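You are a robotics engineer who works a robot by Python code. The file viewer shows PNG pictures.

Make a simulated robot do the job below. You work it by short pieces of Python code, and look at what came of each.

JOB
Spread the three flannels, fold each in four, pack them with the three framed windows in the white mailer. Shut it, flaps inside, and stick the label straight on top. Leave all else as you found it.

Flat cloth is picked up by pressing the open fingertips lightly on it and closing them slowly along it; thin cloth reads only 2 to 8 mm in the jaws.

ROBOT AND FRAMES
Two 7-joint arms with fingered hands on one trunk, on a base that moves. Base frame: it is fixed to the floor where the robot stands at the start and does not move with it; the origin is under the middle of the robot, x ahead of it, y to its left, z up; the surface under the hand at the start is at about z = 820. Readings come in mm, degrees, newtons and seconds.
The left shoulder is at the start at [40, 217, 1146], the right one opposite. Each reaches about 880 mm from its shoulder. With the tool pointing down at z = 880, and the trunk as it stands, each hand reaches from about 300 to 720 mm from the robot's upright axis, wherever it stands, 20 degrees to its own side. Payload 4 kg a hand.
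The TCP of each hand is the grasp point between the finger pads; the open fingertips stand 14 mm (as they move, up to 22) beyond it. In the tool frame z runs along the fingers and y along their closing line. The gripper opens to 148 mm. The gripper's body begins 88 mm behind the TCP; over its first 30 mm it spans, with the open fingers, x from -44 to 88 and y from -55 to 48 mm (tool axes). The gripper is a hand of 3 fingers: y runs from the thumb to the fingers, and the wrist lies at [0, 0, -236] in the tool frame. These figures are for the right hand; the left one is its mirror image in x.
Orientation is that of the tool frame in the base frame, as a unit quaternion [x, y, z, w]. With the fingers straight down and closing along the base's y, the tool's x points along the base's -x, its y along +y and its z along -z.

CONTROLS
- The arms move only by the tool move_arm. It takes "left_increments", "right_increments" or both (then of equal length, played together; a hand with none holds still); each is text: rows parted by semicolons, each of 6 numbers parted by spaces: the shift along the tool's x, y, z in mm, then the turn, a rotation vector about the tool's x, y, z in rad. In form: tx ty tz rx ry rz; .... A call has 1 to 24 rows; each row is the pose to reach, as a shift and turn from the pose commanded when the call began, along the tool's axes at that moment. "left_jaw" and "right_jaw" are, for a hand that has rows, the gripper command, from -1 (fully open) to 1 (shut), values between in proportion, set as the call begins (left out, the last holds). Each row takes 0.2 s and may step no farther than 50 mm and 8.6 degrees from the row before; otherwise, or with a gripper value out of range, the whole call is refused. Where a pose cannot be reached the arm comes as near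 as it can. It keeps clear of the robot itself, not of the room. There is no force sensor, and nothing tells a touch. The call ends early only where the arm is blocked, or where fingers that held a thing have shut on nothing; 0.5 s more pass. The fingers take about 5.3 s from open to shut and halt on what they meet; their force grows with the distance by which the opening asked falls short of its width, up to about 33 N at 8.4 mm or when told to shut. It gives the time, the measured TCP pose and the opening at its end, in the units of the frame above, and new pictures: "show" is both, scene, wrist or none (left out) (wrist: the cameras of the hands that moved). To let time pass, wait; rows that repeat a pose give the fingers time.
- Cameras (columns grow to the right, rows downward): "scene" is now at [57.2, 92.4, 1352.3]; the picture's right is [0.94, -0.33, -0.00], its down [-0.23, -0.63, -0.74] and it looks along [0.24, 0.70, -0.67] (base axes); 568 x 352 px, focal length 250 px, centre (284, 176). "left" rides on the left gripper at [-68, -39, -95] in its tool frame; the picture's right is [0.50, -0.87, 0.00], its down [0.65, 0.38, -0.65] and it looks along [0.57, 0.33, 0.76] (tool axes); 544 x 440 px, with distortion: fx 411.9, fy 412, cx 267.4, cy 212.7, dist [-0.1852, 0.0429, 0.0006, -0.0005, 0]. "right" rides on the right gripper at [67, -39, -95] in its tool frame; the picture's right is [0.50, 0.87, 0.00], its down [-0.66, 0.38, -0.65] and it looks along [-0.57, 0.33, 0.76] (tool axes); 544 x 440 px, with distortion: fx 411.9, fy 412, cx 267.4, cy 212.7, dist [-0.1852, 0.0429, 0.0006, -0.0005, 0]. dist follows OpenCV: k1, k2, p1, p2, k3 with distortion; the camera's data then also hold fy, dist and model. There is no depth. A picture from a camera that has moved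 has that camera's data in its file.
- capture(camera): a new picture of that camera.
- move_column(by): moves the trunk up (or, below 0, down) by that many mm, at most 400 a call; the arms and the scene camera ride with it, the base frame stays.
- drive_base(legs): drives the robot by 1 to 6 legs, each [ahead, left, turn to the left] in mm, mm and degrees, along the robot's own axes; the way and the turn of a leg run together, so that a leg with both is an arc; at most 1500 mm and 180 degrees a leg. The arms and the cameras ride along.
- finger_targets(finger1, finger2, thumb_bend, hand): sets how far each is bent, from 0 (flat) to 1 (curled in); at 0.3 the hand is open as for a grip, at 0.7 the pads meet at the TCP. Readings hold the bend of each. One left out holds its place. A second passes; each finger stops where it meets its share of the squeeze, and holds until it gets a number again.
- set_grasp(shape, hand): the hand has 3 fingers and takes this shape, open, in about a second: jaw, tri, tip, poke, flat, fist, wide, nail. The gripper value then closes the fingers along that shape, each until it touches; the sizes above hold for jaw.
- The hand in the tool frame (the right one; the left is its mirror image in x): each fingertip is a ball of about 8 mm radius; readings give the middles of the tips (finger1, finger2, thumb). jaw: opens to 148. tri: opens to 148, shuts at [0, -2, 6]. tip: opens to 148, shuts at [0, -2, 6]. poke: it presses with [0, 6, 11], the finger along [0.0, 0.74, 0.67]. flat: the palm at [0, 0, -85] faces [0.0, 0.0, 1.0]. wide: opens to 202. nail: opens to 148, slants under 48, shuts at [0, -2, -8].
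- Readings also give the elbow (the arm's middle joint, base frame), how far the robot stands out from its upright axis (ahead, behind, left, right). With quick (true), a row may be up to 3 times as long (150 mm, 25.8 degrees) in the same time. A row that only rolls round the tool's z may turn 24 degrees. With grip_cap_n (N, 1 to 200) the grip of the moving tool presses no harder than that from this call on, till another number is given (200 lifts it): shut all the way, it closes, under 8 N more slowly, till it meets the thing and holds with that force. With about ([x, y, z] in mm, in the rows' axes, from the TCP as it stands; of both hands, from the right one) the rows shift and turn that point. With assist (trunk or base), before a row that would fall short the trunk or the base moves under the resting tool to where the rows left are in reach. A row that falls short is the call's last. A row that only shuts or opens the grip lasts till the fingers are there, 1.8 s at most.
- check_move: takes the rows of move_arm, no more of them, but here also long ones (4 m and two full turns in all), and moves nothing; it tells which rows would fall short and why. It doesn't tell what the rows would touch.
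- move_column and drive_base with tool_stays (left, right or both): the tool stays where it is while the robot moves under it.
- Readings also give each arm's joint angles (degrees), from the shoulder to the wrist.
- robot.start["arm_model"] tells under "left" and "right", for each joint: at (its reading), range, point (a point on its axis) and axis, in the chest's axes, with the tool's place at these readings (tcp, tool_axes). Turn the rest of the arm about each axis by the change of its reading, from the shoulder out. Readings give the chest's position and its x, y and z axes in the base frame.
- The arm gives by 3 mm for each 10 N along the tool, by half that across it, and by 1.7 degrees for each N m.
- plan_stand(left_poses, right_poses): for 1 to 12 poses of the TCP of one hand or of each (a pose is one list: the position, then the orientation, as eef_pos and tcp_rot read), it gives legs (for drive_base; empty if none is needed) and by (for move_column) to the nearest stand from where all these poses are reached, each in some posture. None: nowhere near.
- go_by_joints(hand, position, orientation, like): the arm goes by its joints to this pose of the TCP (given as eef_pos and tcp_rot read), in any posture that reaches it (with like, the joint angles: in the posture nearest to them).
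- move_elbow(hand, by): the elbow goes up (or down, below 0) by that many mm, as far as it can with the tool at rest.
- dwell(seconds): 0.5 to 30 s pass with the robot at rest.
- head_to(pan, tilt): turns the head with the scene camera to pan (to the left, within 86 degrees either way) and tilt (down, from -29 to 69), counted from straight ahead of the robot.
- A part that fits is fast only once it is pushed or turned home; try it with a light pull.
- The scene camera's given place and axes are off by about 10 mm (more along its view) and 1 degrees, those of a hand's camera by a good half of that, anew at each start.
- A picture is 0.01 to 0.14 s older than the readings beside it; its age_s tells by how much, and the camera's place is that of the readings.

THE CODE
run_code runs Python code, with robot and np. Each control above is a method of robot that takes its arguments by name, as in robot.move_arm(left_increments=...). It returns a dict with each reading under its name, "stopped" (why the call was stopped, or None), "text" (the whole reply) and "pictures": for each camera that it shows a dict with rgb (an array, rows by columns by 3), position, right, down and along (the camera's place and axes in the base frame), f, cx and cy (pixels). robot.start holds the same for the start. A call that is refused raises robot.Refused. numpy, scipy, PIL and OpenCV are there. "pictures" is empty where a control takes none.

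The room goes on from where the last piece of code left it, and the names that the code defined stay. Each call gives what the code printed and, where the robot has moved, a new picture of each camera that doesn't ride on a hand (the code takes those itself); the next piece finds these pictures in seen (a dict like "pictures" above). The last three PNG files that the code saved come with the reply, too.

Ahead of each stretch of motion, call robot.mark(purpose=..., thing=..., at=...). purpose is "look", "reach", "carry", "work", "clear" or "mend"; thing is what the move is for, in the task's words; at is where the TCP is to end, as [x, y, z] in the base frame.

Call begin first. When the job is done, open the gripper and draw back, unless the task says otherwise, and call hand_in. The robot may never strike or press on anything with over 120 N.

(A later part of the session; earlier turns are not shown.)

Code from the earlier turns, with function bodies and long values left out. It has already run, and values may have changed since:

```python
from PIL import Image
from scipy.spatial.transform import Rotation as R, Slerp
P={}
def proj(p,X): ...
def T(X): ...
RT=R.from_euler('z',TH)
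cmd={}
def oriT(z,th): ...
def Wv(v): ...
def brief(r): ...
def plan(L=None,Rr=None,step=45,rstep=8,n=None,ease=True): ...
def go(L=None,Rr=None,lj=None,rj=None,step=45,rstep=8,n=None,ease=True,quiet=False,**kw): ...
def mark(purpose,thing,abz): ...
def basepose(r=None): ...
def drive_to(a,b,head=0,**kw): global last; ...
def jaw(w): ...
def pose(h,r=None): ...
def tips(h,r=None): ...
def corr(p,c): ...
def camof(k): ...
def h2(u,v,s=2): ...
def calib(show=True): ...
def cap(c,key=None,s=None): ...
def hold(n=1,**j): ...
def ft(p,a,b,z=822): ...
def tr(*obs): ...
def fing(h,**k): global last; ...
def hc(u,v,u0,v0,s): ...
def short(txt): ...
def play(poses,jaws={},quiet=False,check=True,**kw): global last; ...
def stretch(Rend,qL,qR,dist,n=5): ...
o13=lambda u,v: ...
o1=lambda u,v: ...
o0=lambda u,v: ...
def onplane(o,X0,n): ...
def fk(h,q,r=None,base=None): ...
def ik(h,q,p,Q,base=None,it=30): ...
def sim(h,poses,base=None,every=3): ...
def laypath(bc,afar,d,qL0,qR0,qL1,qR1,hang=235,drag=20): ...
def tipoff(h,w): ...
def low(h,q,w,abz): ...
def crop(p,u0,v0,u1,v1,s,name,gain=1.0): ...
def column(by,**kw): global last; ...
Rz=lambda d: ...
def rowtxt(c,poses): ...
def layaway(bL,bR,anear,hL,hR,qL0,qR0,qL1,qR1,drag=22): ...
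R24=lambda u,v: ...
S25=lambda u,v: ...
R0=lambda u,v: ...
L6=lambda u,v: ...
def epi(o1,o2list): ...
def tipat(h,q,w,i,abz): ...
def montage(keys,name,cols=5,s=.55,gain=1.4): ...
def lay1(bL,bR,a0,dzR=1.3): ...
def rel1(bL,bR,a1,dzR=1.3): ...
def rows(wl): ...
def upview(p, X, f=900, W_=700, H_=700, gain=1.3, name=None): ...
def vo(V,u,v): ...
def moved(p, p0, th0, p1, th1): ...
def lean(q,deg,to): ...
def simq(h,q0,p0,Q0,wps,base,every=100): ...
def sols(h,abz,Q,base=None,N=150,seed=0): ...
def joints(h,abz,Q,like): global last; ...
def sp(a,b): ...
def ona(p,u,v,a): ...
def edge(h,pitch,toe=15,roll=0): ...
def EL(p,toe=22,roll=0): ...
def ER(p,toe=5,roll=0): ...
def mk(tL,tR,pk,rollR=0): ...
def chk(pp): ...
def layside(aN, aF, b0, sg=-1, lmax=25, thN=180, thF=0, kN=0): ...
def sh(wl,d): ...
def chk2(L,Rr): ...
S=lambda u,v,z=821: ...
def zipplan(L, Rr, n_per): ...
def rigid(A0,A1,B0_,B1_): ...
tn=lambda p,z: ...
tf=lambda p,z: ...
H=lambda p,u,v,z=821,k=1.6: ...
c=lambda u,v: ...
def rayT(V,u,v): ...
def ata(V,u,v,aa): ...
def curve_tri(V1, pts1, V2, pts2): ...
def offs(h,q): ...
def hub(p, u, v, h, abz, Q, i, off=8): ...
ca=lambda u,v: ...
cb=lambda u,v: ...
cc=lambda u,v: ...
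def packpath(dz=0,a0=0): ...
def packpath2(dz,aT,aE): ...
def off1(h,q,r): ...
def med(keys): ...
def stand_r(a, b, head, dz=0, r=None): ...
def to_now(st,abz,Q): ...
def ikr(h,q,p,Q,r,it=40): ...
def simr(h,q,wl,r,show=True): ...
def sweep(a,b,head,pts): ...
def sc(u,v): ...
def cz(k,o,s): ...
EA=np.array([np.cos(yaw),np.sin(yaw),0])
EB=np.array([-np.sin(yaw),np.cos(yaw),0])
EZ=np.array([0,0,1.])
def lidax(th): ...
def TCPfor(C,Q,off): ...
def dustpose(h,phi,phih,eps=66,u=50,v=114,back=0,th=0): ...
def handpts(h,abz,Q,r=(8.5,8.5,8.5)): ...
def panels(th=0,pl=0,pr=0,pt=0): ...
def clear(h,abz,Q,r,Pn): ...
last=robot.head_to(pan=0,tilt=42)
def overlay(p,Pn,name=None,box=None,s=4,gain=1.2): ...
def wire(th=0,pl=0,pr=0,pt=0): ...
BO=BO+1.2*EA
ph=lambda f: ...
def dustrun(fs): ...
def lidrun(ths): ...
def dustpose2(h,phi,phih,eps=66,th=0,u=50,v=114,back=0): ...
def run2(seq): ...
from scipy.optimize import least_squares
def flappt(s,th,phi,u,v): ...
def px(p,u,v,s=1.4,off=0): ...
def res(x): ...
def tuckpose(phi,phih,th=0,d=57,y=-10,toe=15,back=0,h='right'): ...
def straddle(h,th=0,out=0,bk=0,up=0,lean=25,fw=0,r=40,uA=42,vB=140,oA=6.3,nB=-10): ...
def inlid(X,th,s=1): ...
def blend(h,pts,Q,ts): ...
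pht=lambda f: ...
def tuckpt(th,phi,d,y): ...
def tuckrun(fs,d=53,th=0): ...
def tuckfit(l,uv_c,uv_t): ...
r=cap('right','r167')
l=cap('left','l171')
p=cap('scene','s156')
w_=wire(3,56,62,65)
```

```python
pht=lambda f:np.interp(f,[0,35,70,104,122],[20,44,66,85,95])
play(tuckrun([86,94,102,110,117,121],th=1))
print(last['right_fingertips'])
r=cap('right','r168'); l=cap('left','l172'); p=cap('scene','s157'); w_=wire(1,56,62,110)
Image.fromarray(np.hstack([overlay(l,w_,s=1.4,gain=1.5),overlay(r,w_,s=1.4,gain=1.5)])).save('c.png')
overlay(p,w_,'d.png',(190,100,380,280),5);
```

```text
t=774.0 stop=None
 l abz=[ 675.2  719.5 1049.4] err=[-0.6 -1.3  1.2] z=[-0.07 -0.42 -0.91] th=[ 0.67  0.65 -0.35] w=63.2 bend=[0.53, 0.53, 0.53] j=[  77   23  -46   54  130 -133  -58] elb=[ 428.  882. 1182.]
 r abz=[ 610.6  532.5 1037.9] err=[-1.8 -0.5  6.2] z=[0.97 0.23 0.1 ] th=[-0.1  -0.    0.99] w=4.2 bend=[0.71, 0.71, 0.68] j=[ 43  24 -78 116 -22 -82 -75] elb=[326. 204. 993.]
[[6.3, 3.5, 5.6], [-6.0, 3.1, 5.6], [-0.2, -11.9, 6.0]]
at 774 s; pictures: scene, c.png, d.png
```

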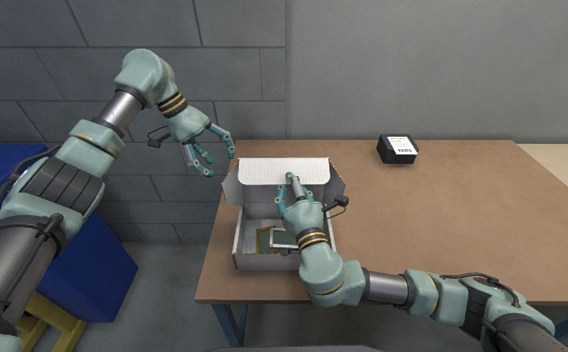

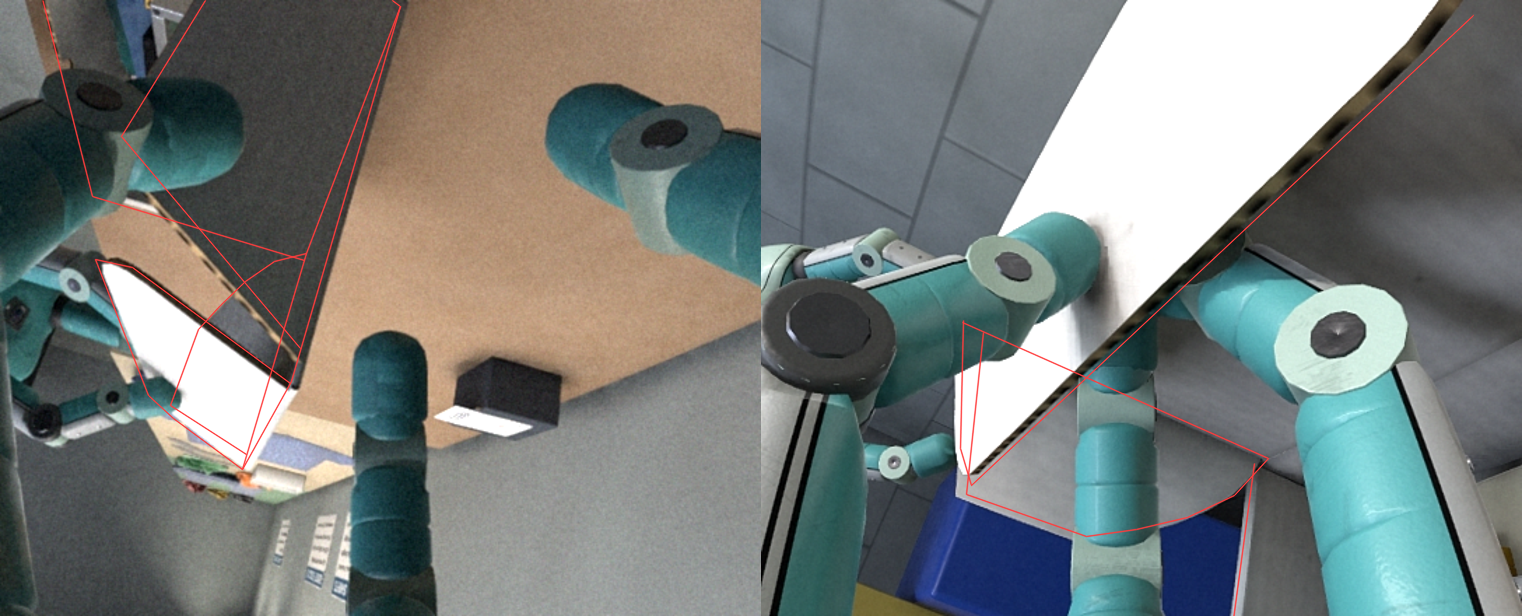

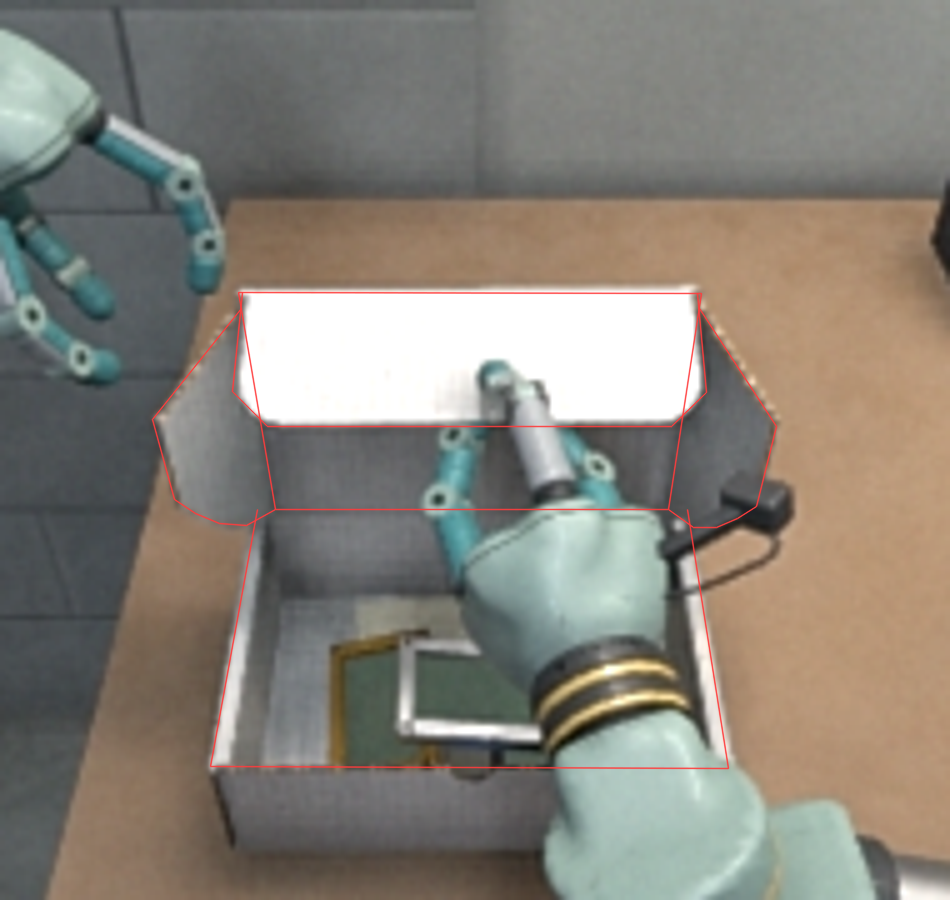

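```python
mark('clear','white mailer front flap',straddle('right',0,62,8,18,fw=-4)[0])
play(tuckrun([115,103,91,79,67,58],th=1))
preR=straddle('right',0,62,8,18,fw=-4)
b0=tuckpose(57,57,th=1,d=53,back=4); b1=tuckpose(55,52,th=1,d=53,back=42)
s_=Slerp([0,1],R.concatenate([b1[1],preR[1]]))
Rr=[b0+(1.5,),b1+(16,),([565,430,1125],s_(.3)),([590,335,1095],s_(.65)),([650,335,1070],s_(.9)),preR]
pp=plan(None,Rr); Pn=panels(1,56,62,50)
print([min(v[0] for v in clear('right',T(p_),q_,(min(40,10+2.8*i),)*3,Pn).values()) for i,(p_,q_) in enumerate(pp['right'])])
play(pp,{'right':jaw(63)})
r=cap('right','r169'); l=cap('left','l173'); p=cap('scene','s158'); w_=wire(1,56,62,50)
Image.fromarray(np.hstack([overlay(l,w_,s=1.4,gain=1.5),overlay(r,w_,s=1.4,gain=1.5)])).save('c.png')
overlay(p,w_,'d.png',(190,100,380,280),5);
```

```text
t=776.3 stop=None
 l abz=[ 675.5  719.7 1049.1] err=[-0.3 -1.   0.9] z=[-0.07 -0.42 -0.9 ] th=[ 0.67  0.65 -0.35] w=63.2 bend=[0.53, 0.53, 0.53] j=[  77   23  -46   54  130 -133  -57] elb=[ 428.  883. 1181.]
 r abz=[ 611.   532.4 1092.4] err=[-0.2 -0.6  1.5] z=[ 0.84  0.24 -0.49] th=[ 0.51 -0.02  0.86] w=3.6 bend=[0.71, 0.71, 0.68] j=[  51   14  -50  126   53 -122  -83] elb=[ 380.  262. 1031.]
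[-8, -7, -4, -1, 6, 16, 18, 19, 21, 29, 23, 31, 38, 39, 45, 31, 23]
t=780.3 stop=None
 l abz=[ 675.7  719.5 1049.6] err=[-0.  -1.2  1.4] z=[-0.07 -0.42 -0.91] th=[ 0.67  0.65 -0.35] w=63.2 bend=[0.53, 0.53, 0.53] j=[  77   23  -46   54  130 -133  -57] elb=[ 428.  883. 1181.]
 r abz=[ 666.8  365.6 1049. ] err=[-0.6  0.1  0.8] z=[-0.05  0.43 -0.9 ] th=[ 0.64 -0.68 -0.36] w=63.4 bend=[0.53, 0.53, 0.53] j=[  75   26  -47   60  130 -131  -53] elb=[ 419.  189. 1174.]
at 780 s; pictures: scene, c.png, d.png
```

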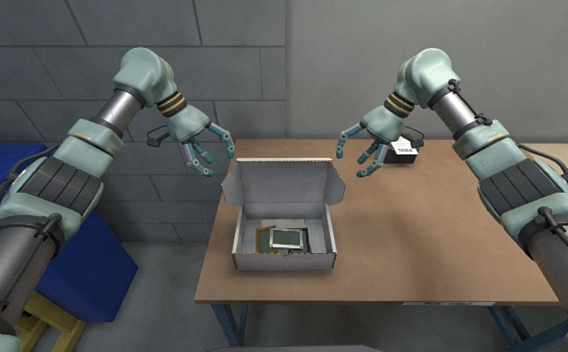

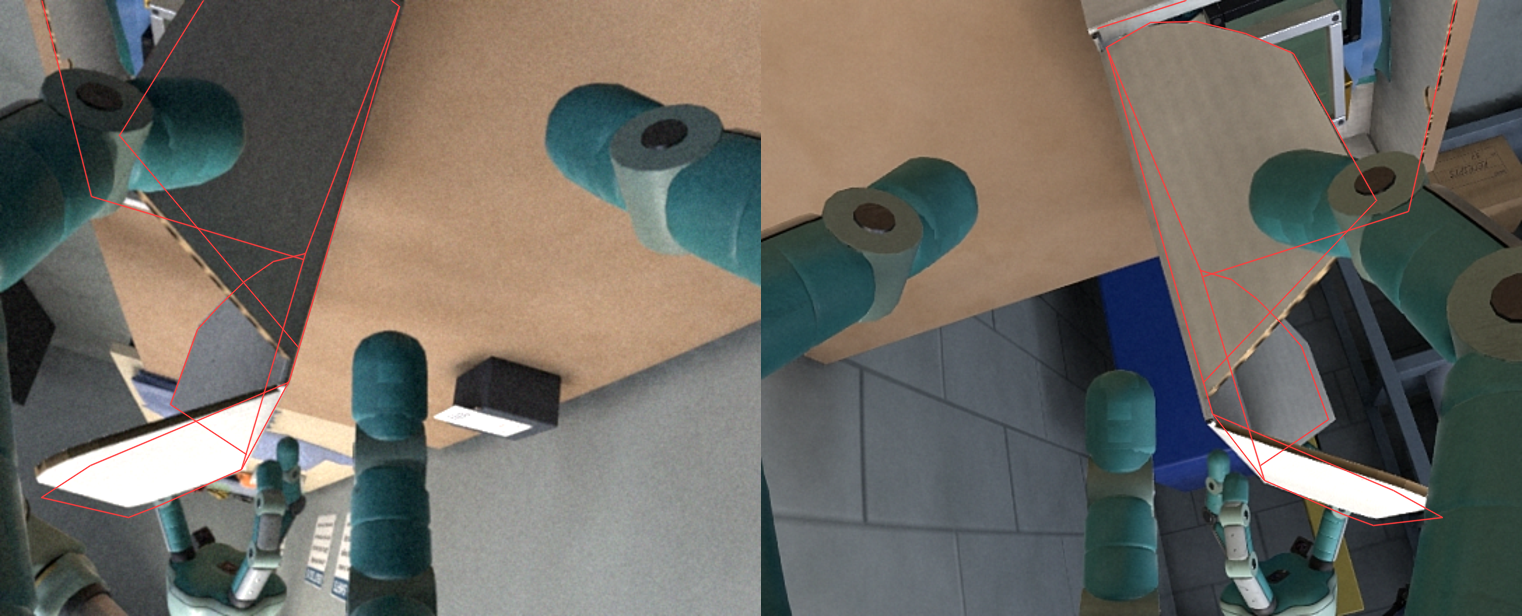

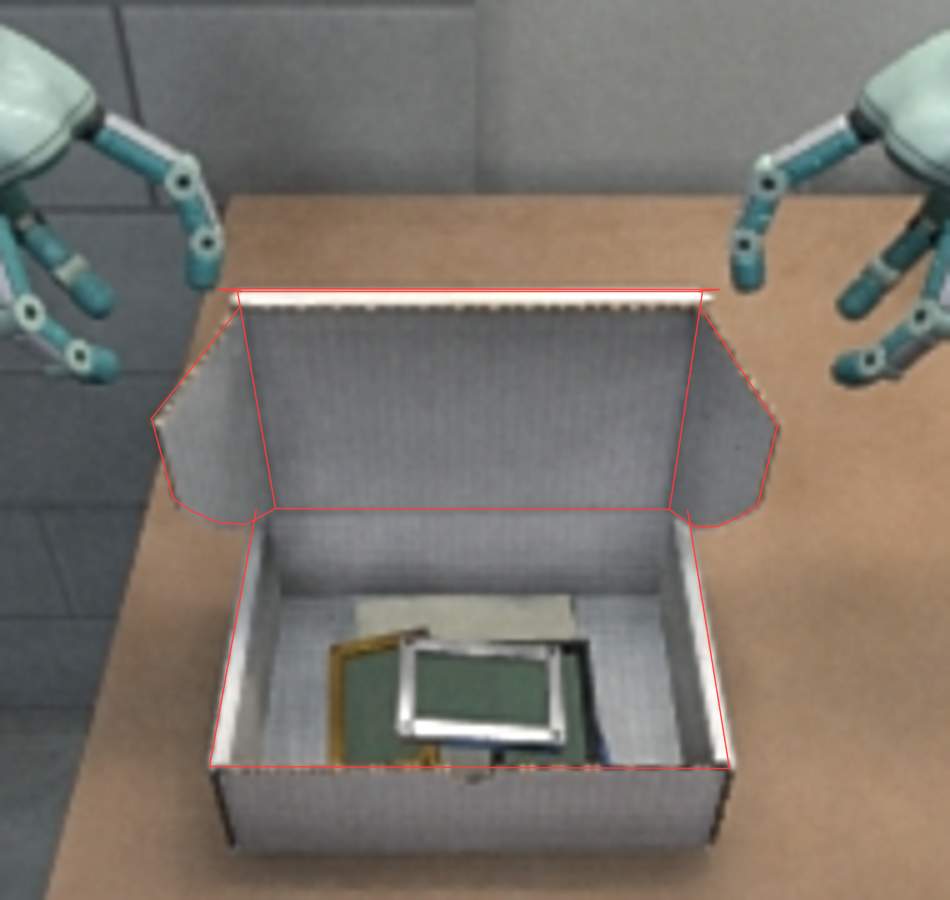

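```python
mark('work','white mailer side flaps',straddle('left',0,fw=-4)[0]*[1,0,1]+[0,544,0])
def st(h,th=.5,out=0,bk=0,up=0,oA=3,vB=138,**k): return straddle(h,th,out,bk,up,fw=-4,oA=oA,vB=vB,**k)
go([st('left',out=38,bk=6,up=5)+(16,),st('left',out=12,bk=2)+(10,),st('left')+(7,)],[st('right',out=38,bk=6,up=5)+(16,),st('right',out=12,bk=2)+(10,),st('right')+(7,)],grip_cap_n=25)
for h,s in (('left',1),('right',-1)): print(last[h+'_fingertips'],[inlid(T(x),.5,s) for x in tips(h)[:2]])
r=cap('right','r170'); l=cap('left','l174'); p=cap('scene','s159'); w_=wire(.5,95,95,57)
Image.fromarray(np.hstack([overlay(l,w_,s=1.4,gain=1.5),overlay(r,w_,s=1.4,gain=1.5)])).save('c.png')
overlay(p,w_,'d.png',(190,100,380,280),5);
```

```text
t=782.4 stop=None
 l abz=[ 665.1  654.4 1029.4] err=[-0.  -1.3  1.3] z=[-0.07 -0.42 -0.91] th=[ 0.68  0.65 -0.35] w=62.4 bend=[0.53, 0.53, 0.53] j=[  73   19  -48   61  125 -127  -53] elb=[ 431.  859. 1159.]
 r abz=[ 660.   431.3 1029.1] err=[0.2 0.3 1. ] z=[-0.04  0.42 -0.9 ] th=[ 0.65 -0.68 -0.35] w=63.7 bend=[0.53, 0.53, 0.53] j=[  73   21  -48   65  124 -125  -50] elb=[ 426.  218. 1154.]
[[-35.3, 19.7, 5.3], [34.1, 19.7, 6.3], [-0.4, -39.4, 5.6]] [array([117.7,  42.1, 123.3]), array([ 74.2,  -9.6, 138.7])]
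[[35.1, 19.0, 6.7], [-33.9, 20.2, 5.8], [-0.4, -40.0, 5.5]] [array([118.5,  41.5, 121.4]), array([ 75.3,  -9.4, 139.1])]
at 782 s; pictures: scene, c.png, d.png
```

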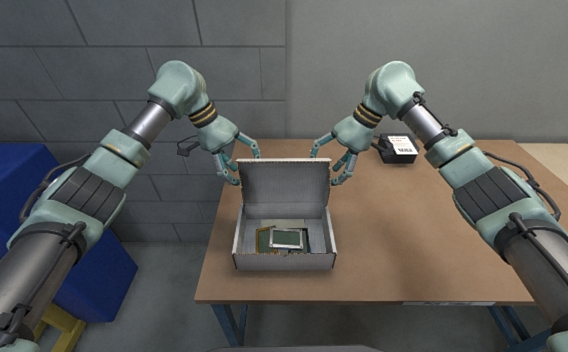

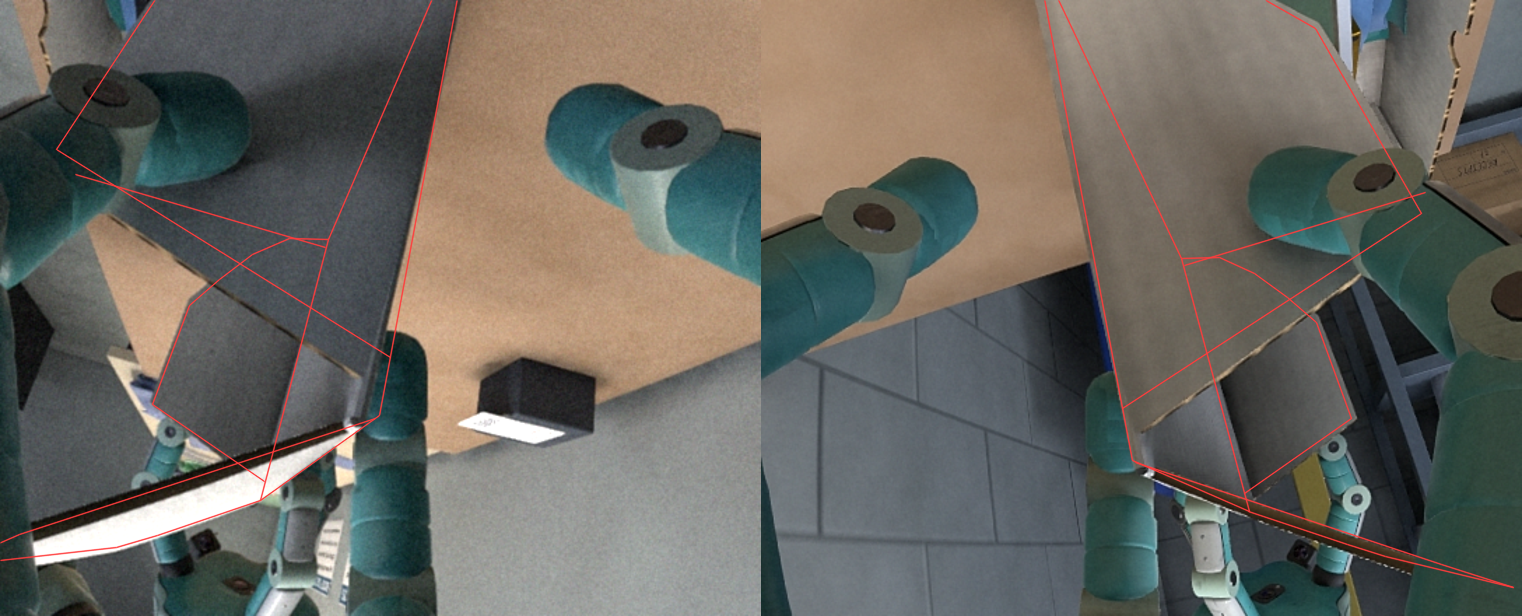

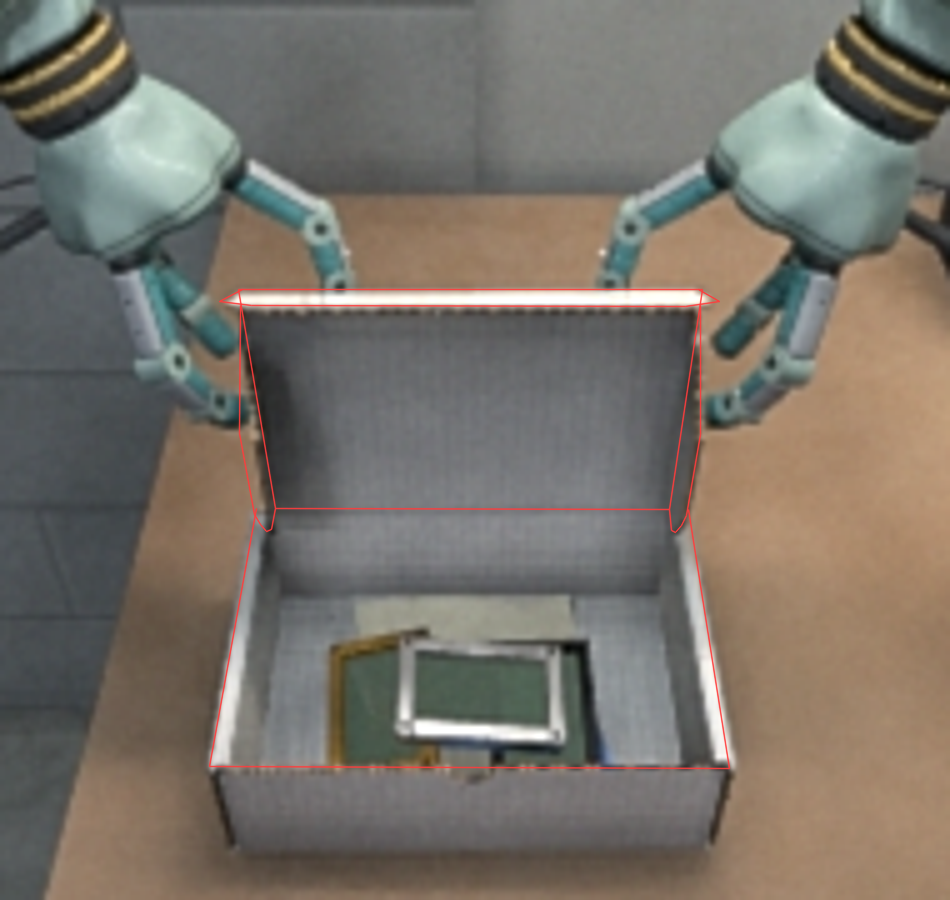

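```python
mark('work','white mailer lid',(562,545,977))
def strun(ths,**k): return {h:[(Wv(p_),q_) for p_,q_ in [st(h,t,**k) for t in ths]] for h in ('left','right')}
play(strun([2.5,7,12,17,22,26,28]))
r=cap('right','r171'); l=cap('left','l175'); p=cap('scene','s160'); w_=wire(28,96,96,57)
Image.fromarray(np.hstack([overlay(l,w_,s=1.4,gain=1.5),overlay(r,w_,s=1.4,gain=1.5)])).save('c.png')
overlay(p,w_,'d.png',(190,100,380,280),5);
```

```text
t=784.5 stop=None
 l abz=[ 605.8  656.4 1013.5] err=[-0.6 -0.7  1.5] z=[ 0.36 -0.43 -0.83] th=[ 0.76  0.65 -0.01] w=62.7 bend=[0.53, 0.53, 0.53] j=[  52   31  -37  109   98 -112  -50] elb=[ 357.  931. 1059.]
 r abz=[ 601.1  431.9 1013.7] err=[-0.  -0.5  1.7] z=[ 0.38  0.41 -0.83] th=[ 0.73 -0.69 -0.  ] w=63.4 bend=[0.53, 0.53, 0.53] j=[  53   32  -40  111   96 -111  -45] elb=[ 355.  152. 1064.]
at 784 s; pictures: scene, c.png, d.png
```

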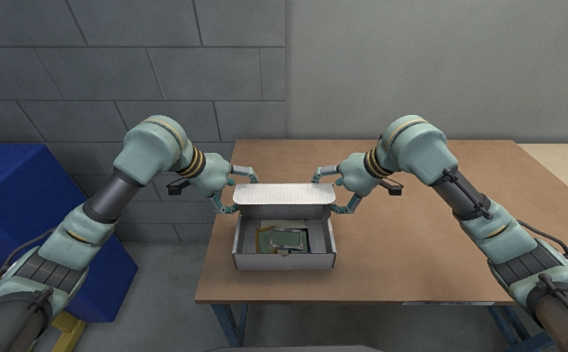

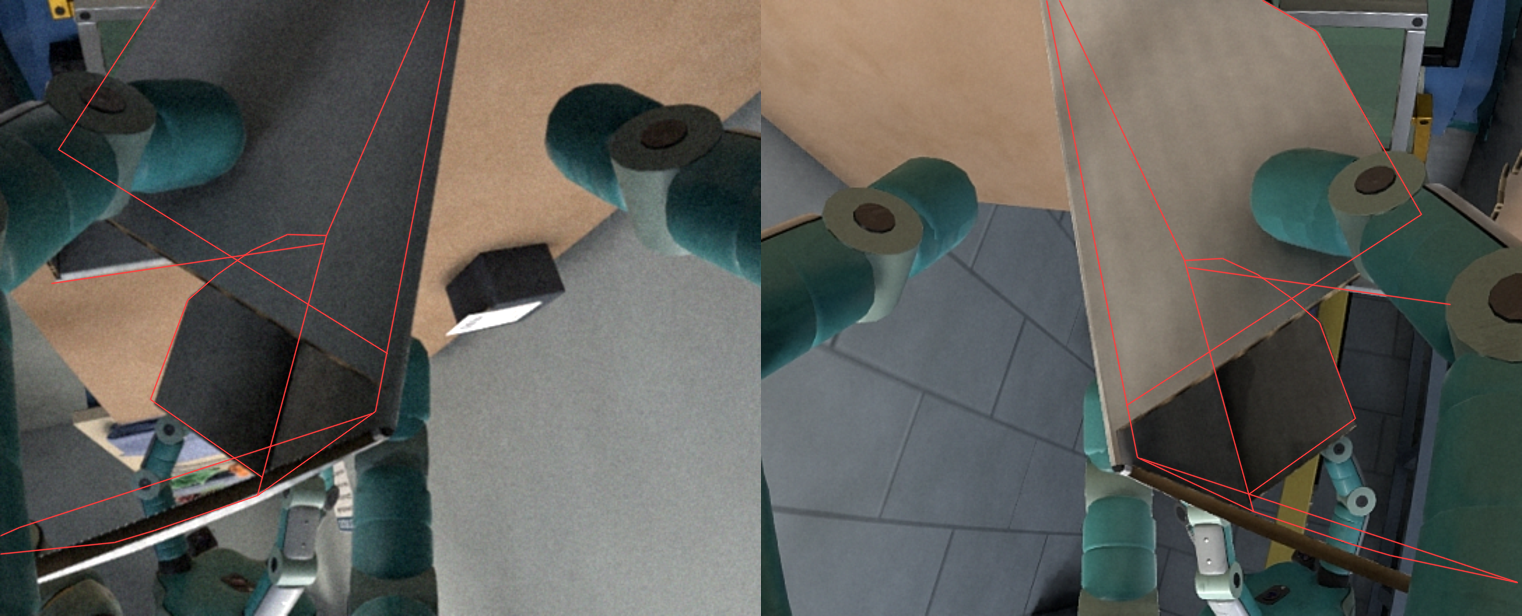

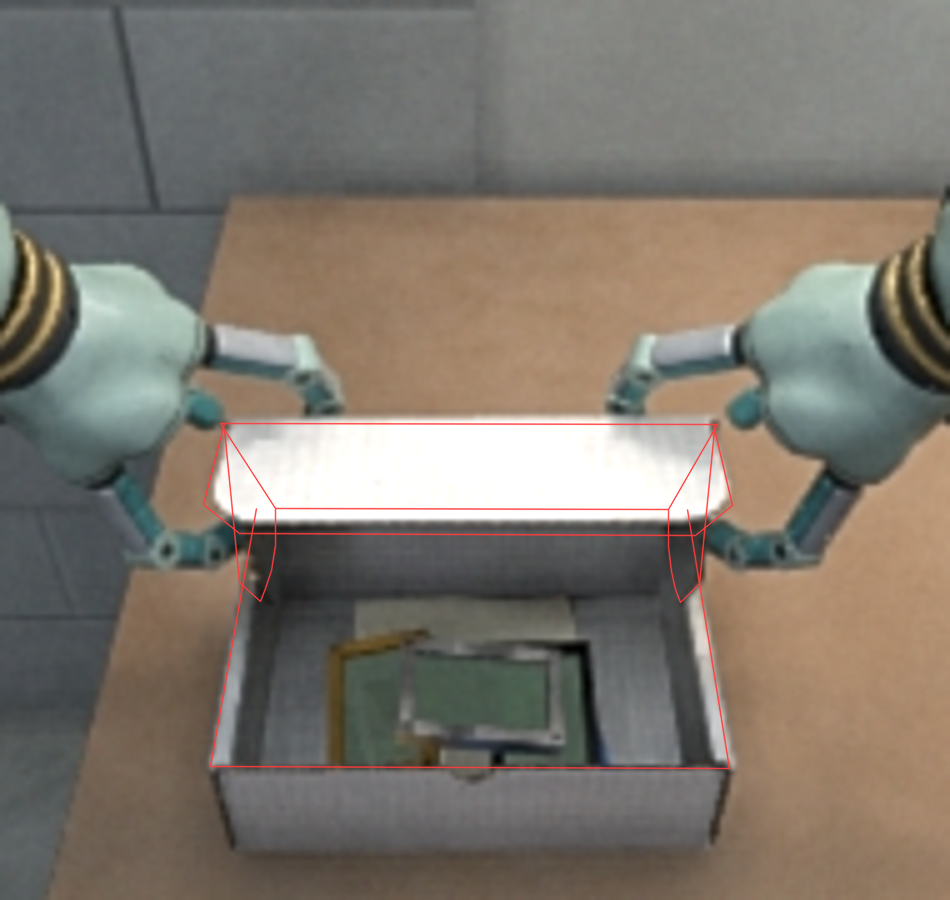

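```python
play(strun([31,36,41,46,51,55,57]))
r=cap('right','r172'); l=cap('left','l176'); p=cap('scene','s161'); w_=wire(56,96,96,54)
Image.fromarray(np.hstack([overlay(l,w_,s=1.4,gain=1.5),overlay(r,w_,s=1.4,gain=1.5)])).save('c.png')
overlay(p,w_,'d.png',(190,130,380,310),5);
for h,s in (('left',1),('right',-1)): print(last[h+'_fingertips'],[inlid(T(x),56,s) for x in tips(h)[:2]],[T(x).round(1) for x in tips(h)[:2]])
```

```text
t=787.2 stop=None
 l abz=[559.8 657.7 968.5] err=[-0.1 -0.5  0.7] z=[ 0.72 -0.44 -0.54] th=[0.67 0.65 0.36] w=63.2 bend=[0.53, 0.53, 0.53] j=[ 20  30 -27 131  54 -86 -74] elb=[224. 931. 946.]
 r abz=[554.2 433.1 969.3] err=[-0.4 -0.4  1.5] z=[ 0.73  0.41 -0.55] th=[ 0.64 -0.68  0.36] w=63.7 bend=[0.53, 0.53, 0.53] j=[ 23  32 -32 132  50 -87 -66] elb=[232. 149. 955.]
[[-34.2, 19.8, 6.1], [35.4, 20.5, 5.6], [-0.4, -39.4, 5.6]] [array([117.3,  43. , 121.1]), array([ 74.1,  -8.4, 139.5])] [array([544.3, 663.5, 932.1]), array([556.8, 620. , 985. ])]
[[34.4, 20.2, 5.9], [-34.1, 20.4, 5.6], [-0.4, -40.0, 5.5]] [array([118.2,  42.9, 122.3]), array([ 75.8,  -8. , 139.7])] [array([537.8, 428. , 932.8]), array([552.9, 470.1, 984.7])]
at 787 s; pictures: scene, c.png, d.png
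```

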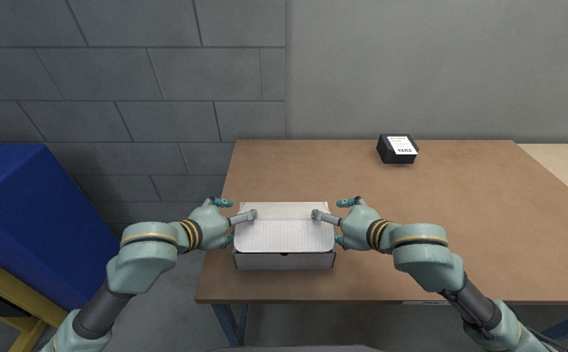

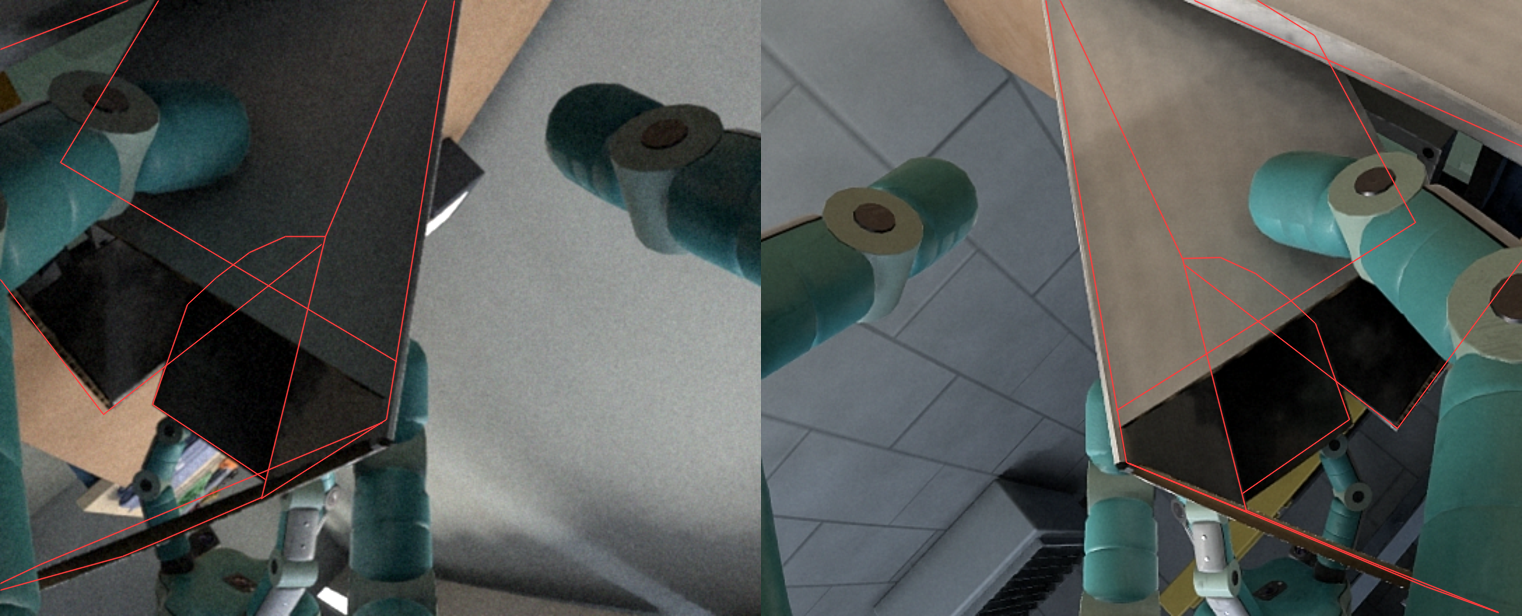

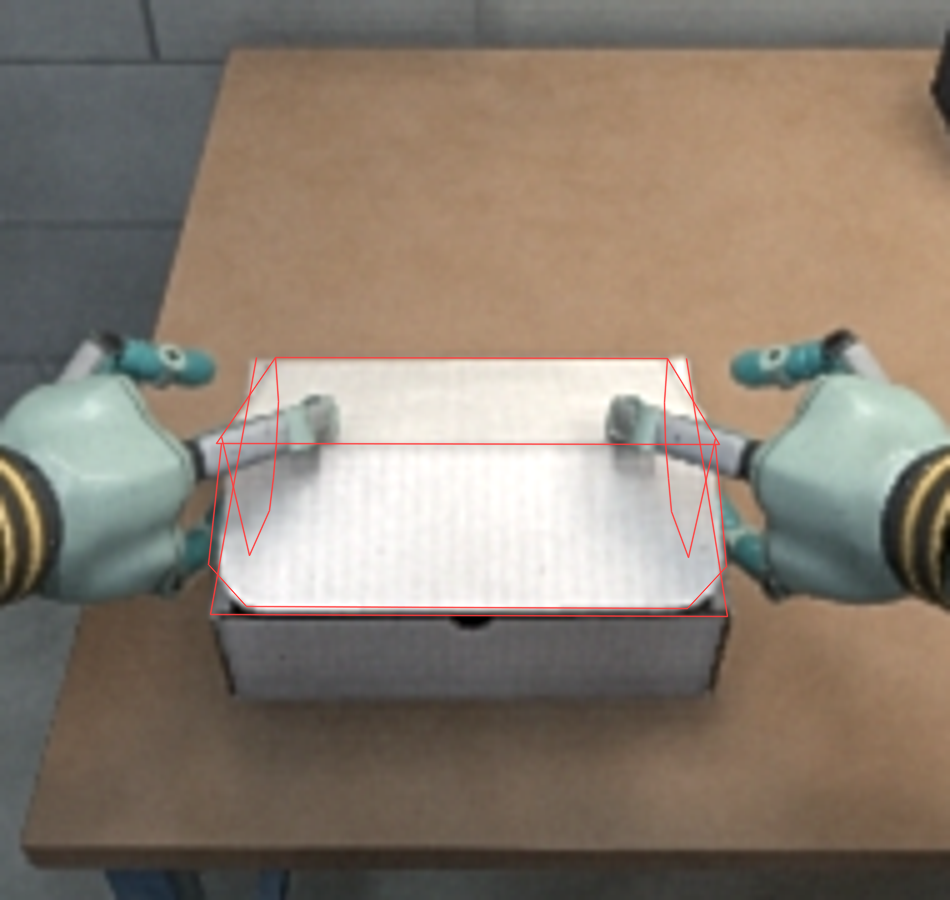

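```python
def tuckball(th,phi,d=48,y=0,off=9.0):
    ev,n=lidax(th); f=np.radians(phi); return tuckpt(th,phi,d,y)+off*(ev*np.sin(f)-n*np.cos(f))
def qe(e,toe=0,s=-1):
    e=np.radians(e); t=np.radians(toe); z=(EA*np.cos(e)-EZ*np.sin(e))*np.cos(t)-s*EB*np.sin(t); return oriT(z,EA*np.sin(e)+EZ*np.cos(e))
def pushpose(th,phi,e,d=48,y=-3,off=9.0,r=40):
    Q=qe(e); return (TCPfor(tuckball(th,phi,d,y,off),Q,[0,r/2,6]),Q)
pL0,QL0=T(cmd['left'][0]),cmd['left'][1]; oB=tipoff('left',63)[1]
B0=pL0+(RT.inv()*QL0).apply(oB); ev,n=lidax(57); cB=inlid(B0,57); print('B',cB)
def leftpress(th,roll=55):
    ev0,_=lidax(57); ev,n=lidax(th); Q=R.from_rotvec(RT.apply(ev0)*np.radians(-roll))*QL0
    return (TCPfor(BO+cB[0]*EB+cB[1]*n+cB[2]*ev,Q,oB),Q)
for rl in (0,25,55):
    p_,Q=leftpress(57,rl); print(rl,p_.round(),(RT.inv()*Q).apply([0,0,1]).round(2),[inlid(p_+x,57) for x in (RT.inv()*Q).apply(tipoff('left',63))],clear('left',p_,Q,(40,)*3,panels(57,92,92,54)))
p_,Q=leftpress(90); print(p_.round(),[inlid(p_+x,90) for x in (RT.inv()*Q).apply(tipoff('left',63))],clear('left',p_,Q,(40,)*3,panels(90,90,90,90)))
def hh(a_,b_):
    XL,rl=handpts('left',*a_,(40,)*3); XR,rr=handpts('right',*b_,(40,)*3); return (np.linalg.norm(XL[:,None]-XR[None],axis=2)-rl[:,None]-rr[None]).min().round()
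sq=[(56,54,52),(56,80,52),(56,104,50),(68,104,38)]
for th,ph_,e in sq:
    b_=pushpose(th,ph_,e); print(th,ph_,b_[0].round(),'thumb',inlid(b_[0]+(RT.inv()*b_[1]).apply(tipoff('right',63)[2]),th),clear('right',*b_,(40,)*3,panels(th,92,92,ph_)),hh(leftpress(th+1),b_))
simr('right',last['right_joint angles'],[pushpose(*x) for x in sq],last); simr('left',last['left_joint angles'],[leftpress(57),leftpress(90)],last);
```

```text
B [ 75.2 -10.  138. ]
0 [560. 658. 968.] [ 0.71 -0.44 -0.55] [array([118. ,  42. , 121.7]), array([ 75.2, -10. , 138. ]), array([136.4, -23.5, 108.5])] {'lid': (0, 15), 'tuck': (5, 20), 'dustL': (-5, 0), 'dustR': (174, 20), 'front': (24, 6), 'sides': (17, 5)}
25 [569. 660. 982.] [ 0.62 -0.37 -0.69] [array([136. ,  19. , 121.7]), array([ 75.2, -10. , 138. ]), array([125. , -48.1, 108.5])] {'lid': (0, 15), 'tuck': (2, 20), 'dustL': (12, 0), 'dustR': (172, 20), 'front': (58, 5), 'sides': (42, 0)}
55 [579. 652. 998.] [ 0.55 -0.2  -0.81] [array([142.3, -15.3, 121.7]), array([ 75.2, -10. , 138. ]), array([ 99.2, -67.9, 108.5])] {'lid': (-3, 20), 'tuck': (-2, 20), 'dustL': (21, 0), 'dustR': (171, 20), 'front': (91, 20), 'sides': (71, 0)}
[552. 653. 924.] [array([142.3,  -5.5, 121.4]), array([ 75.2, -10. , 138. ]), array([ 99.2, -42.5,  81.7])] {'lid': (0, 15), 'tuck': (10, 20), 'dustL': (18, 0), 'dustR': (172, 20), 'front': (12, 20), 'sides': (8, 0)}
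56 54 [ 495.  544. 1000.] thumb [ -3.  -23.5 180. ] {'lid': (19, 30), 'tuck': (-1, 0), 'dustL': (89, 15), 'dustR': (84, 0), 'front': (75, 15), 'sides': (107, 0)} 40.0
56 80 [503. 544. 980.] thumb [ -3.  -11.4 161.7] {'lid': (2, 30), 'tuck': (-1, 0), 'dustL': (80, 20), 'dustR': (76, 5), 'front': (53, 15), 'sides': (91, 5)} 45.0
56 104 [517. 544. 967.] thumb [ -3.   -8.9 143.6] {'lid': (-1, 30), 'tuck': (-1, 0), 'dustL': (69, 20), 'dustR': (64, 5), 'front': (40, 15), 'sides': (79, 5)} 43.0
68 104 [507. 544. 934.] thumb [ -3.   -8.9 143.6] {'lid': (-1, 30), 'tuck': (-1, 0), 'dustL': (69, 20), 'dustR': (64, 5), 'front': (5, 15), 'sides': (62, 5)} 49.0
r [ 495.  544. 1000.] q [  69   10  -81  127  111 -164   -7] e0 sh [  86.  325. 1240.] elb [ 428.  289. 1114.] wr [ 350.  548. 1186.]
r [503. 544. 980.] q [  62   10  -77  125  104 -164  -14] e0 sh [  86.  325. 1240.] elb [ 411.  288. 1075.] wr [ 358.  547. 1166.]
r [517. 544. 967.] q [  53    9  -71  123   92 -164  -26] e0 sh [  86.  325. 1240.] elb [ 385.  294. 1030.] wr [ 366.  547. 1147.]
r [507. 544. 934.] q [  48   11  -82  124   59 -150  -36] e0 sh [  86.  325. 1240.] elb [358. 283. 999.] wr [ 321.  548. 1079.]
l [579. 652. 998.] q [  52   31  -49  122   82 -119  -89] e0 sh [  87.  758. 1241.] elb [ 355.  926. 1057.] wr [ 451.  700. 1189.]
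l [552. 653. 924.] q [  40   32  -50  124   67 -111  -95] e0 sh [  87.  758. 1241.] elb [ 309.  931. 1006.] wr [ 423.  701. 1116.]
at 787 s; pictures: none, as the robot has not moved
```

```python
def rightroll(roll):
    pR0,QR0=T(cmd['right'][0]),cmd['right'][1]; oR=tipoff('right',63)[1]; Bq=pR0+(RT.inv()*QR0).apply(oR)
    Q=R.from_rotvec(RT.apply(lidax(57)[0])*np.radians(roll))*QR0; return Bq,oR,Q
Bq,oR,Q1=rightroll(25)
for es in [(52,52,50,38),(44,44,44,34),(36,36,36,30)]:
    wl=[(TCPfor(Bq+[-8,-8,16],Q1,oR),Q1),pushpose(56,54,es[0],off=24,y=-25)]+[pushpose(t,f,e) for (t,f),e in zip([(56,54),(56,80),(56,104),(68,104)],es)]
    pp=plan(None,wl); print(es,len(pp['right']),chk(pp).split('\n')[:2])
    simr('right',last['right_joint angles'],wl[1:],last)
```

```text
(52, 52, 50, 38) 11 ['every row is in reach', 'right fingertips at the last pose, as now bent (base frame): [[246.0, 670.0, 916.0], [219.0, 733.0, 916.0], [267.0, 716.0, 963.0]]']
r [ 489.  522. 1014.] q [  73   13  -82  131  114 -162   -5] e0 sh [  86.  325. 1240.] elb [ 433.  268. 1137.] wr [ 344.  526. 1200.]
r [ 495.  544. 1000.] q [  69   10  -81  127  111 -163   -7] e0 sh [  86.  325. 1240.] elb [ 428.  289. 1114.] wr [ 350.  548. 1186.]
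r [503. 544. 980.] q [  62   10  -77  125  104 -164  -14] e0 sh [  86.  325. 1240.] elb [ 411.  288. 1075.] wr [ 358.  547. 1166.]
r [517. 544. 967.] q [  53    9  -71  123   92 -164  -26] e0 sh [  86.  325. 1240.] elb [ 385.  294. 1030.] wr [ 366.  547. 1147.]
r [507. 544. 934.] q [  48   11  -82  124   59 -150  -36] e0 sh [  86.  325. 1240.] elb [358. 283. 999.] wr [ 321.  548. 1079.]
(44, 44, 44, 34) 11 ['every row is in reach', 'right fingertips at the last pose, as now bent (base frame): [[246.0, 670.0, 916.0], [219.0, 733.0, 916.0], [263.0, 714.0, 965.0]]']
r [ 487.  522. 1016.] q [  77   12  -91  135  109 -164    4] e0 sh [  86.  325. 1240.] elb [ 439.  276. 1155.] wr [ 317.  526. 1180.]
r [ 492.  544. 1002.] q [  73    9  -90  130  105 -164    1] e0 sh [  86.  325. 1240.] elb [ 435.  294. 1132.] wr [ 323.  548. 1165.]
r [501. 544. 981.] q [  65   10  -86  128   97 -164   -8] e0 sh [  86.  325. 1240.] elb [ 417.  289. 1088.] wr [ 331.  548. 1145.]
r [516. 544. 968.] q [  55   10  -77  125   83 -161  -25] e0 sh [  86.  325. 1240.] elb [ 388.  289. 1036.] wr [ 346.  548. 1131.]
r [505. 544. 935.] q [  52   12  -90  124   58 -151  -29] e0 sh [  86.  325. 1240.] elb [ 372.  281. 1015.] wr [ 310.  549. 1066.]
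(36, 36, 36, 30) 11 ['every row is in reach', 'right fingertips at the last pose, as now bent (base frame): [[246.0, 670.0, 916.0], [219.0, 733.0, 916.0], [260.0, 713.0, 968.0]]']
r [ 484.  523. 1017.] q [  24   -6  -50  137   44 -164  -75] e0 sh [  86.  325. 1240.] elb [251. 385. 918.] wr [ 293.  527. 1155.]
r [ 490.  544. 1003.] q [  26   -4  -55  132   41 -159  -72] e0 sh [  86.  325. 1240.] elb [263. 378. 923.] wr [ 299.  549. 1141.]
r [498. 544. 983.] q [  29    0  -59  130   40 -153  -69] e0 sh [  86.  325. 1240.] elb [275. 350. 927.] wr [ 307.  549. 1121.]
r [513. 544. 969.] q [  32    3  -61  127   40 -147  -68] e0 sh [  86.  325. 1240.] elb [291. 330. 936.] wr [ 322.  548. 1107.]
r [504. 544. 935.] q [  34    9  -74  124   27 -137  -62] e0 sh [  86.  325. 1240.] elb [294. 293. 940.] wr [ 300.  549. 1053.]
at 787 s; pictures: scene
```

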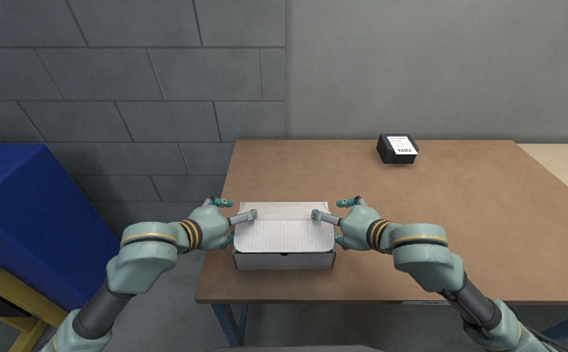

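```python
o1=tipoff('right',63)[0]
def push2(th,phi,e,d=48,y=-22,off=9.0,toe=16):
    Q=qe(e,toe); return (TCPfor(tuckball(th,phi,d,y,off),Q,o1),Q)
sq=[(56,54,55),(56,80,52),(56,106,48),(68,106,40)]
for th,ph_,e in sq:
    b_=push2(th,ph_,e); print(th,ph_,b_[0].round(),[inlid(b_[0]+x,th) for x in (RT.inv()*b_[1]).apply(tipoff('right',63))],clear('right',*b_,(40,)*3,panels(th,92,92,ph_)),hh(leftpress(th+1),b_))
wlR=[(TCPfor(Bq+[-6,-6,16],Q1,oR),Q1),push2(56,54,55,off=24,y=-45)]
simr('right',last['right_joint angles'],wlR+[push2(*x) for x in sq],last)
def leftpress(th,roll=55,pit=0):
    ev0,_=lidax(57); ev,n=lidax(th); Q=R.from_rotvec(RT.apply(EB)*np.radians(pit))*R.from_rotvec(RT.apply(ev0)*np.radians(-roll))*QL0
    return (TCPfor(BO+cB[0]*EB+cB[1]*n+cB[2]*ev,Q,oB),Q)
for pit in (0,10,16):
    p_,Q=leftpress(57,55,pit); print(pit,(RT.inv()*Q).apply([0,0,1]).round(2),clear('left',p_,Q,(40,)*3,panels(57,92,92,54)),[inlid(p_+x,57) for x in (RT.inv()*Q).apply(tipoff('left',63))])
pp=plan([leftpress(57,25,4),leftpress(57,55,10)],wlR+[push2(56,54,55,off=12)])
print([min(v[0] for v in clear('right',T(p_),q_,(40,)*3,panels(56,92,92,54)).values()) for p_,q_ in pp['right']])
```

```text
56 54 [ 491.  557. 1007.] [array([-22. ,  33.5, 198.5]), array([ 44.6,  26.7, 216.3]), array([ 11.3, -25.9, 185.9])] {'lid': (25, 30), 'tuck': (-1, 0), 'dustL': (88, 15), 'dustR': (91, 5), 'front': (75, 0), 'sides': (112, 5)} 34.0
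56 80 [498. 557. 987.] [array([-22. ,  45.7, 180.2]), array([ 44.6,  39.8, 198.4]), array([ 11.3, -14.3, 170.7])] {'lid': (6, 30), 'tuck': (-1, 0), 'dustL': (80, 15), 'dustR': (82, 5), 'front': (53, 0), 'sides': (96, 5)} 38.0
56 106 [512. 557. 973.] [array([-22. ,  48.6, 158.4]), array([ 44.6,  44. , 176.9]), array([ 11.3, -11.9, 153.2])] {'lid': (2, 30), 'tuck': (-1, 0), 'dustL': (69, 15), 'dustR': (68, 51), 'front': (39, 0), 'sides': (85, 5)} 38.0
68 106 [502. 557. 939.] [array([-22. ,  48.6, 158.4]), array([ 44.6,  42.7, 176.6]), array([ 11.3, -11.4, 149. ])] {'lid': (1, 30), 'tuck': (-1, 0), 'dustL': (68, 15), 'dustR': (65, 51), 'front': (5, 0), 'sides': (69, 7)} 39.0
r [558. 426. 998.] q [  40   35  -41  131   69 -105  -72] e0 sh [  86.  325. 1240.] elb [ 301.  131. 1016.] wr [ 407.  345. 1161.]
r [ 485.  534. 1021.] q [  60   19  -65  136   92 -139  -40] e0 sh [  86.  325. 1240.] elb [ 399.  230. 1075.] wr [ 353.  472. 1207.]
r [ 491.  557. 1007.] q [  57   15  -65  132   87 -139  -43] e0 sh [  86.  325. 1240.] elb [ 395.  254. 1057.] wr [ 359.  495. 1193.]
r [498. 557. 987.] q [  51   15  -64  132   77 -136  -51] e0 sh [  86.  325. 1240.] elb [ 374.  255. 1025.] wr [ 357.  495. 1166.]
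r [512. 557. 973.] q [  47   16  -65  130   64 -128  -60] e0 sh [  86.  325. 1240.] elb [ 359.  250. 1007.] wr [ 359.  495. 1141.]
r [502. 557. 939.] q [  42   18  -73  130   41 -118  -65] e0 sh [  86.  325. 1240.] elb [330. 237. 981.] wr [ 327.  496. 1085.]
0 [ 0.55 -0.2  -0.81] {'lid': (-3, 20), 'tuck': (-2, 20), 'dustL': (21, 0), 'dustR': (171, 20), 'front': (91, 20), 'sides': (71, 0)} [array([142.3, -15.3, 121.7]), array([ 75.2, -10. , 138. ]), array([ 99.2, -67.9, 108.5])]
10 [ 0.4 -0.2 -0.9] {'lid': (0, 15), 'tuck': (2, 20), 'dustL': (20, 0), 'dustR': (171, 20), 'front': (92, 15), 'sides': (68, 0)} [array([142.3, -12.4, 121. ]), array([ 75.2, -10. , 138. ]), array([ 99.2, -61.9,  98.9])]
16 [ 0.3  -0.2  -0.93] {'lid': (0, 15), 'tuck': (4, 20), 'dustL': (19, 0), 'dustR': (171, 20), 'front': (92, 15), 'sides': (67, 0)} [array([142.3, -10.6, 120.8]), array([ 75.2, -10. , 138. ]), array([ 99.2, -57.5,  93.7])]
[-2, 2, 5, 5, -6, -1, 12, 2]
at 787 s; pictures: none, as the robot has not moved
```

```python
mark('reach','white mailer front flap',push2(56,54,55)[0])
_,_,Q2=rightroll(50)
wlR=[(TCPfor(Bq+[-4,-8,16],Q1,oR),Q1),(TCPfor(Bq+[-25,20,40],Q2,oR),Q2),push2(56,54,55,off=26,y=-42),push2(56,54,55,off=11)+(20,)]
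pp=plan([leftpress(57,25,4),leftpress(57,55,10)],wlR)
cl=[min(v[0] for v in clear('right',T(p_),q_,(40,)*3,panels(56,92,92,54)).values()) for p_,q_ in pp['right']]; print(cl)
# keep the left fingertip fixed in every row
nr=len(pp['right']); pp['left']=[(Wv(p_),q_) for p_,q_ in [leftpress(57,55*t,10*t) for t in np.clip(np.arange(1,nr+1)/(nr-1),0,1)]]
assert min(cl[1:])>=0
play(pp)
r=cap('right','r173'); l=cap('left','l177'); p=cap('scene','s162'); w_=wire(56,90,90,54)
Image.fromarray(np.hstack([overlay(l,w_,s=1.4,gain=1.3),overlay(r,w_,s=1.4,gain=1.3)])).save('c.png')
overlay(p,w_,'d.png',(190,130,380,310),5);
```

```text
[-1, 3, 6, 9, 12, 11, 15, 11, 15, 7, 1]
t=790.0 stop=None
 l abz=[581.8 652.3 995. ] err=[0.5 0.3 1.1] z=[ 0.4 -0.2 -0.9] th=[ 0.89 -0.17  0.43] w=62.7 bend=[0.53, 0.53, 0.53] j=[  58   30  -52  115   95 -122  -85] elb=[ 376.  924. 1084.]
 r abz=[ 489.8  557.7 1010.3] err=[-0.1  0.7  1.2] z=[ 0.56  0.26 -0.79] th=[ 0.82 -0.02  0.57] w=62.9 bend=[0.53, 0.53, 0.53] j=[  62   17  -70  134   88 -136  -39] elb=[ 407.  248. 1083.]
at 790 s; pictures: scene, c.png, d.png
```

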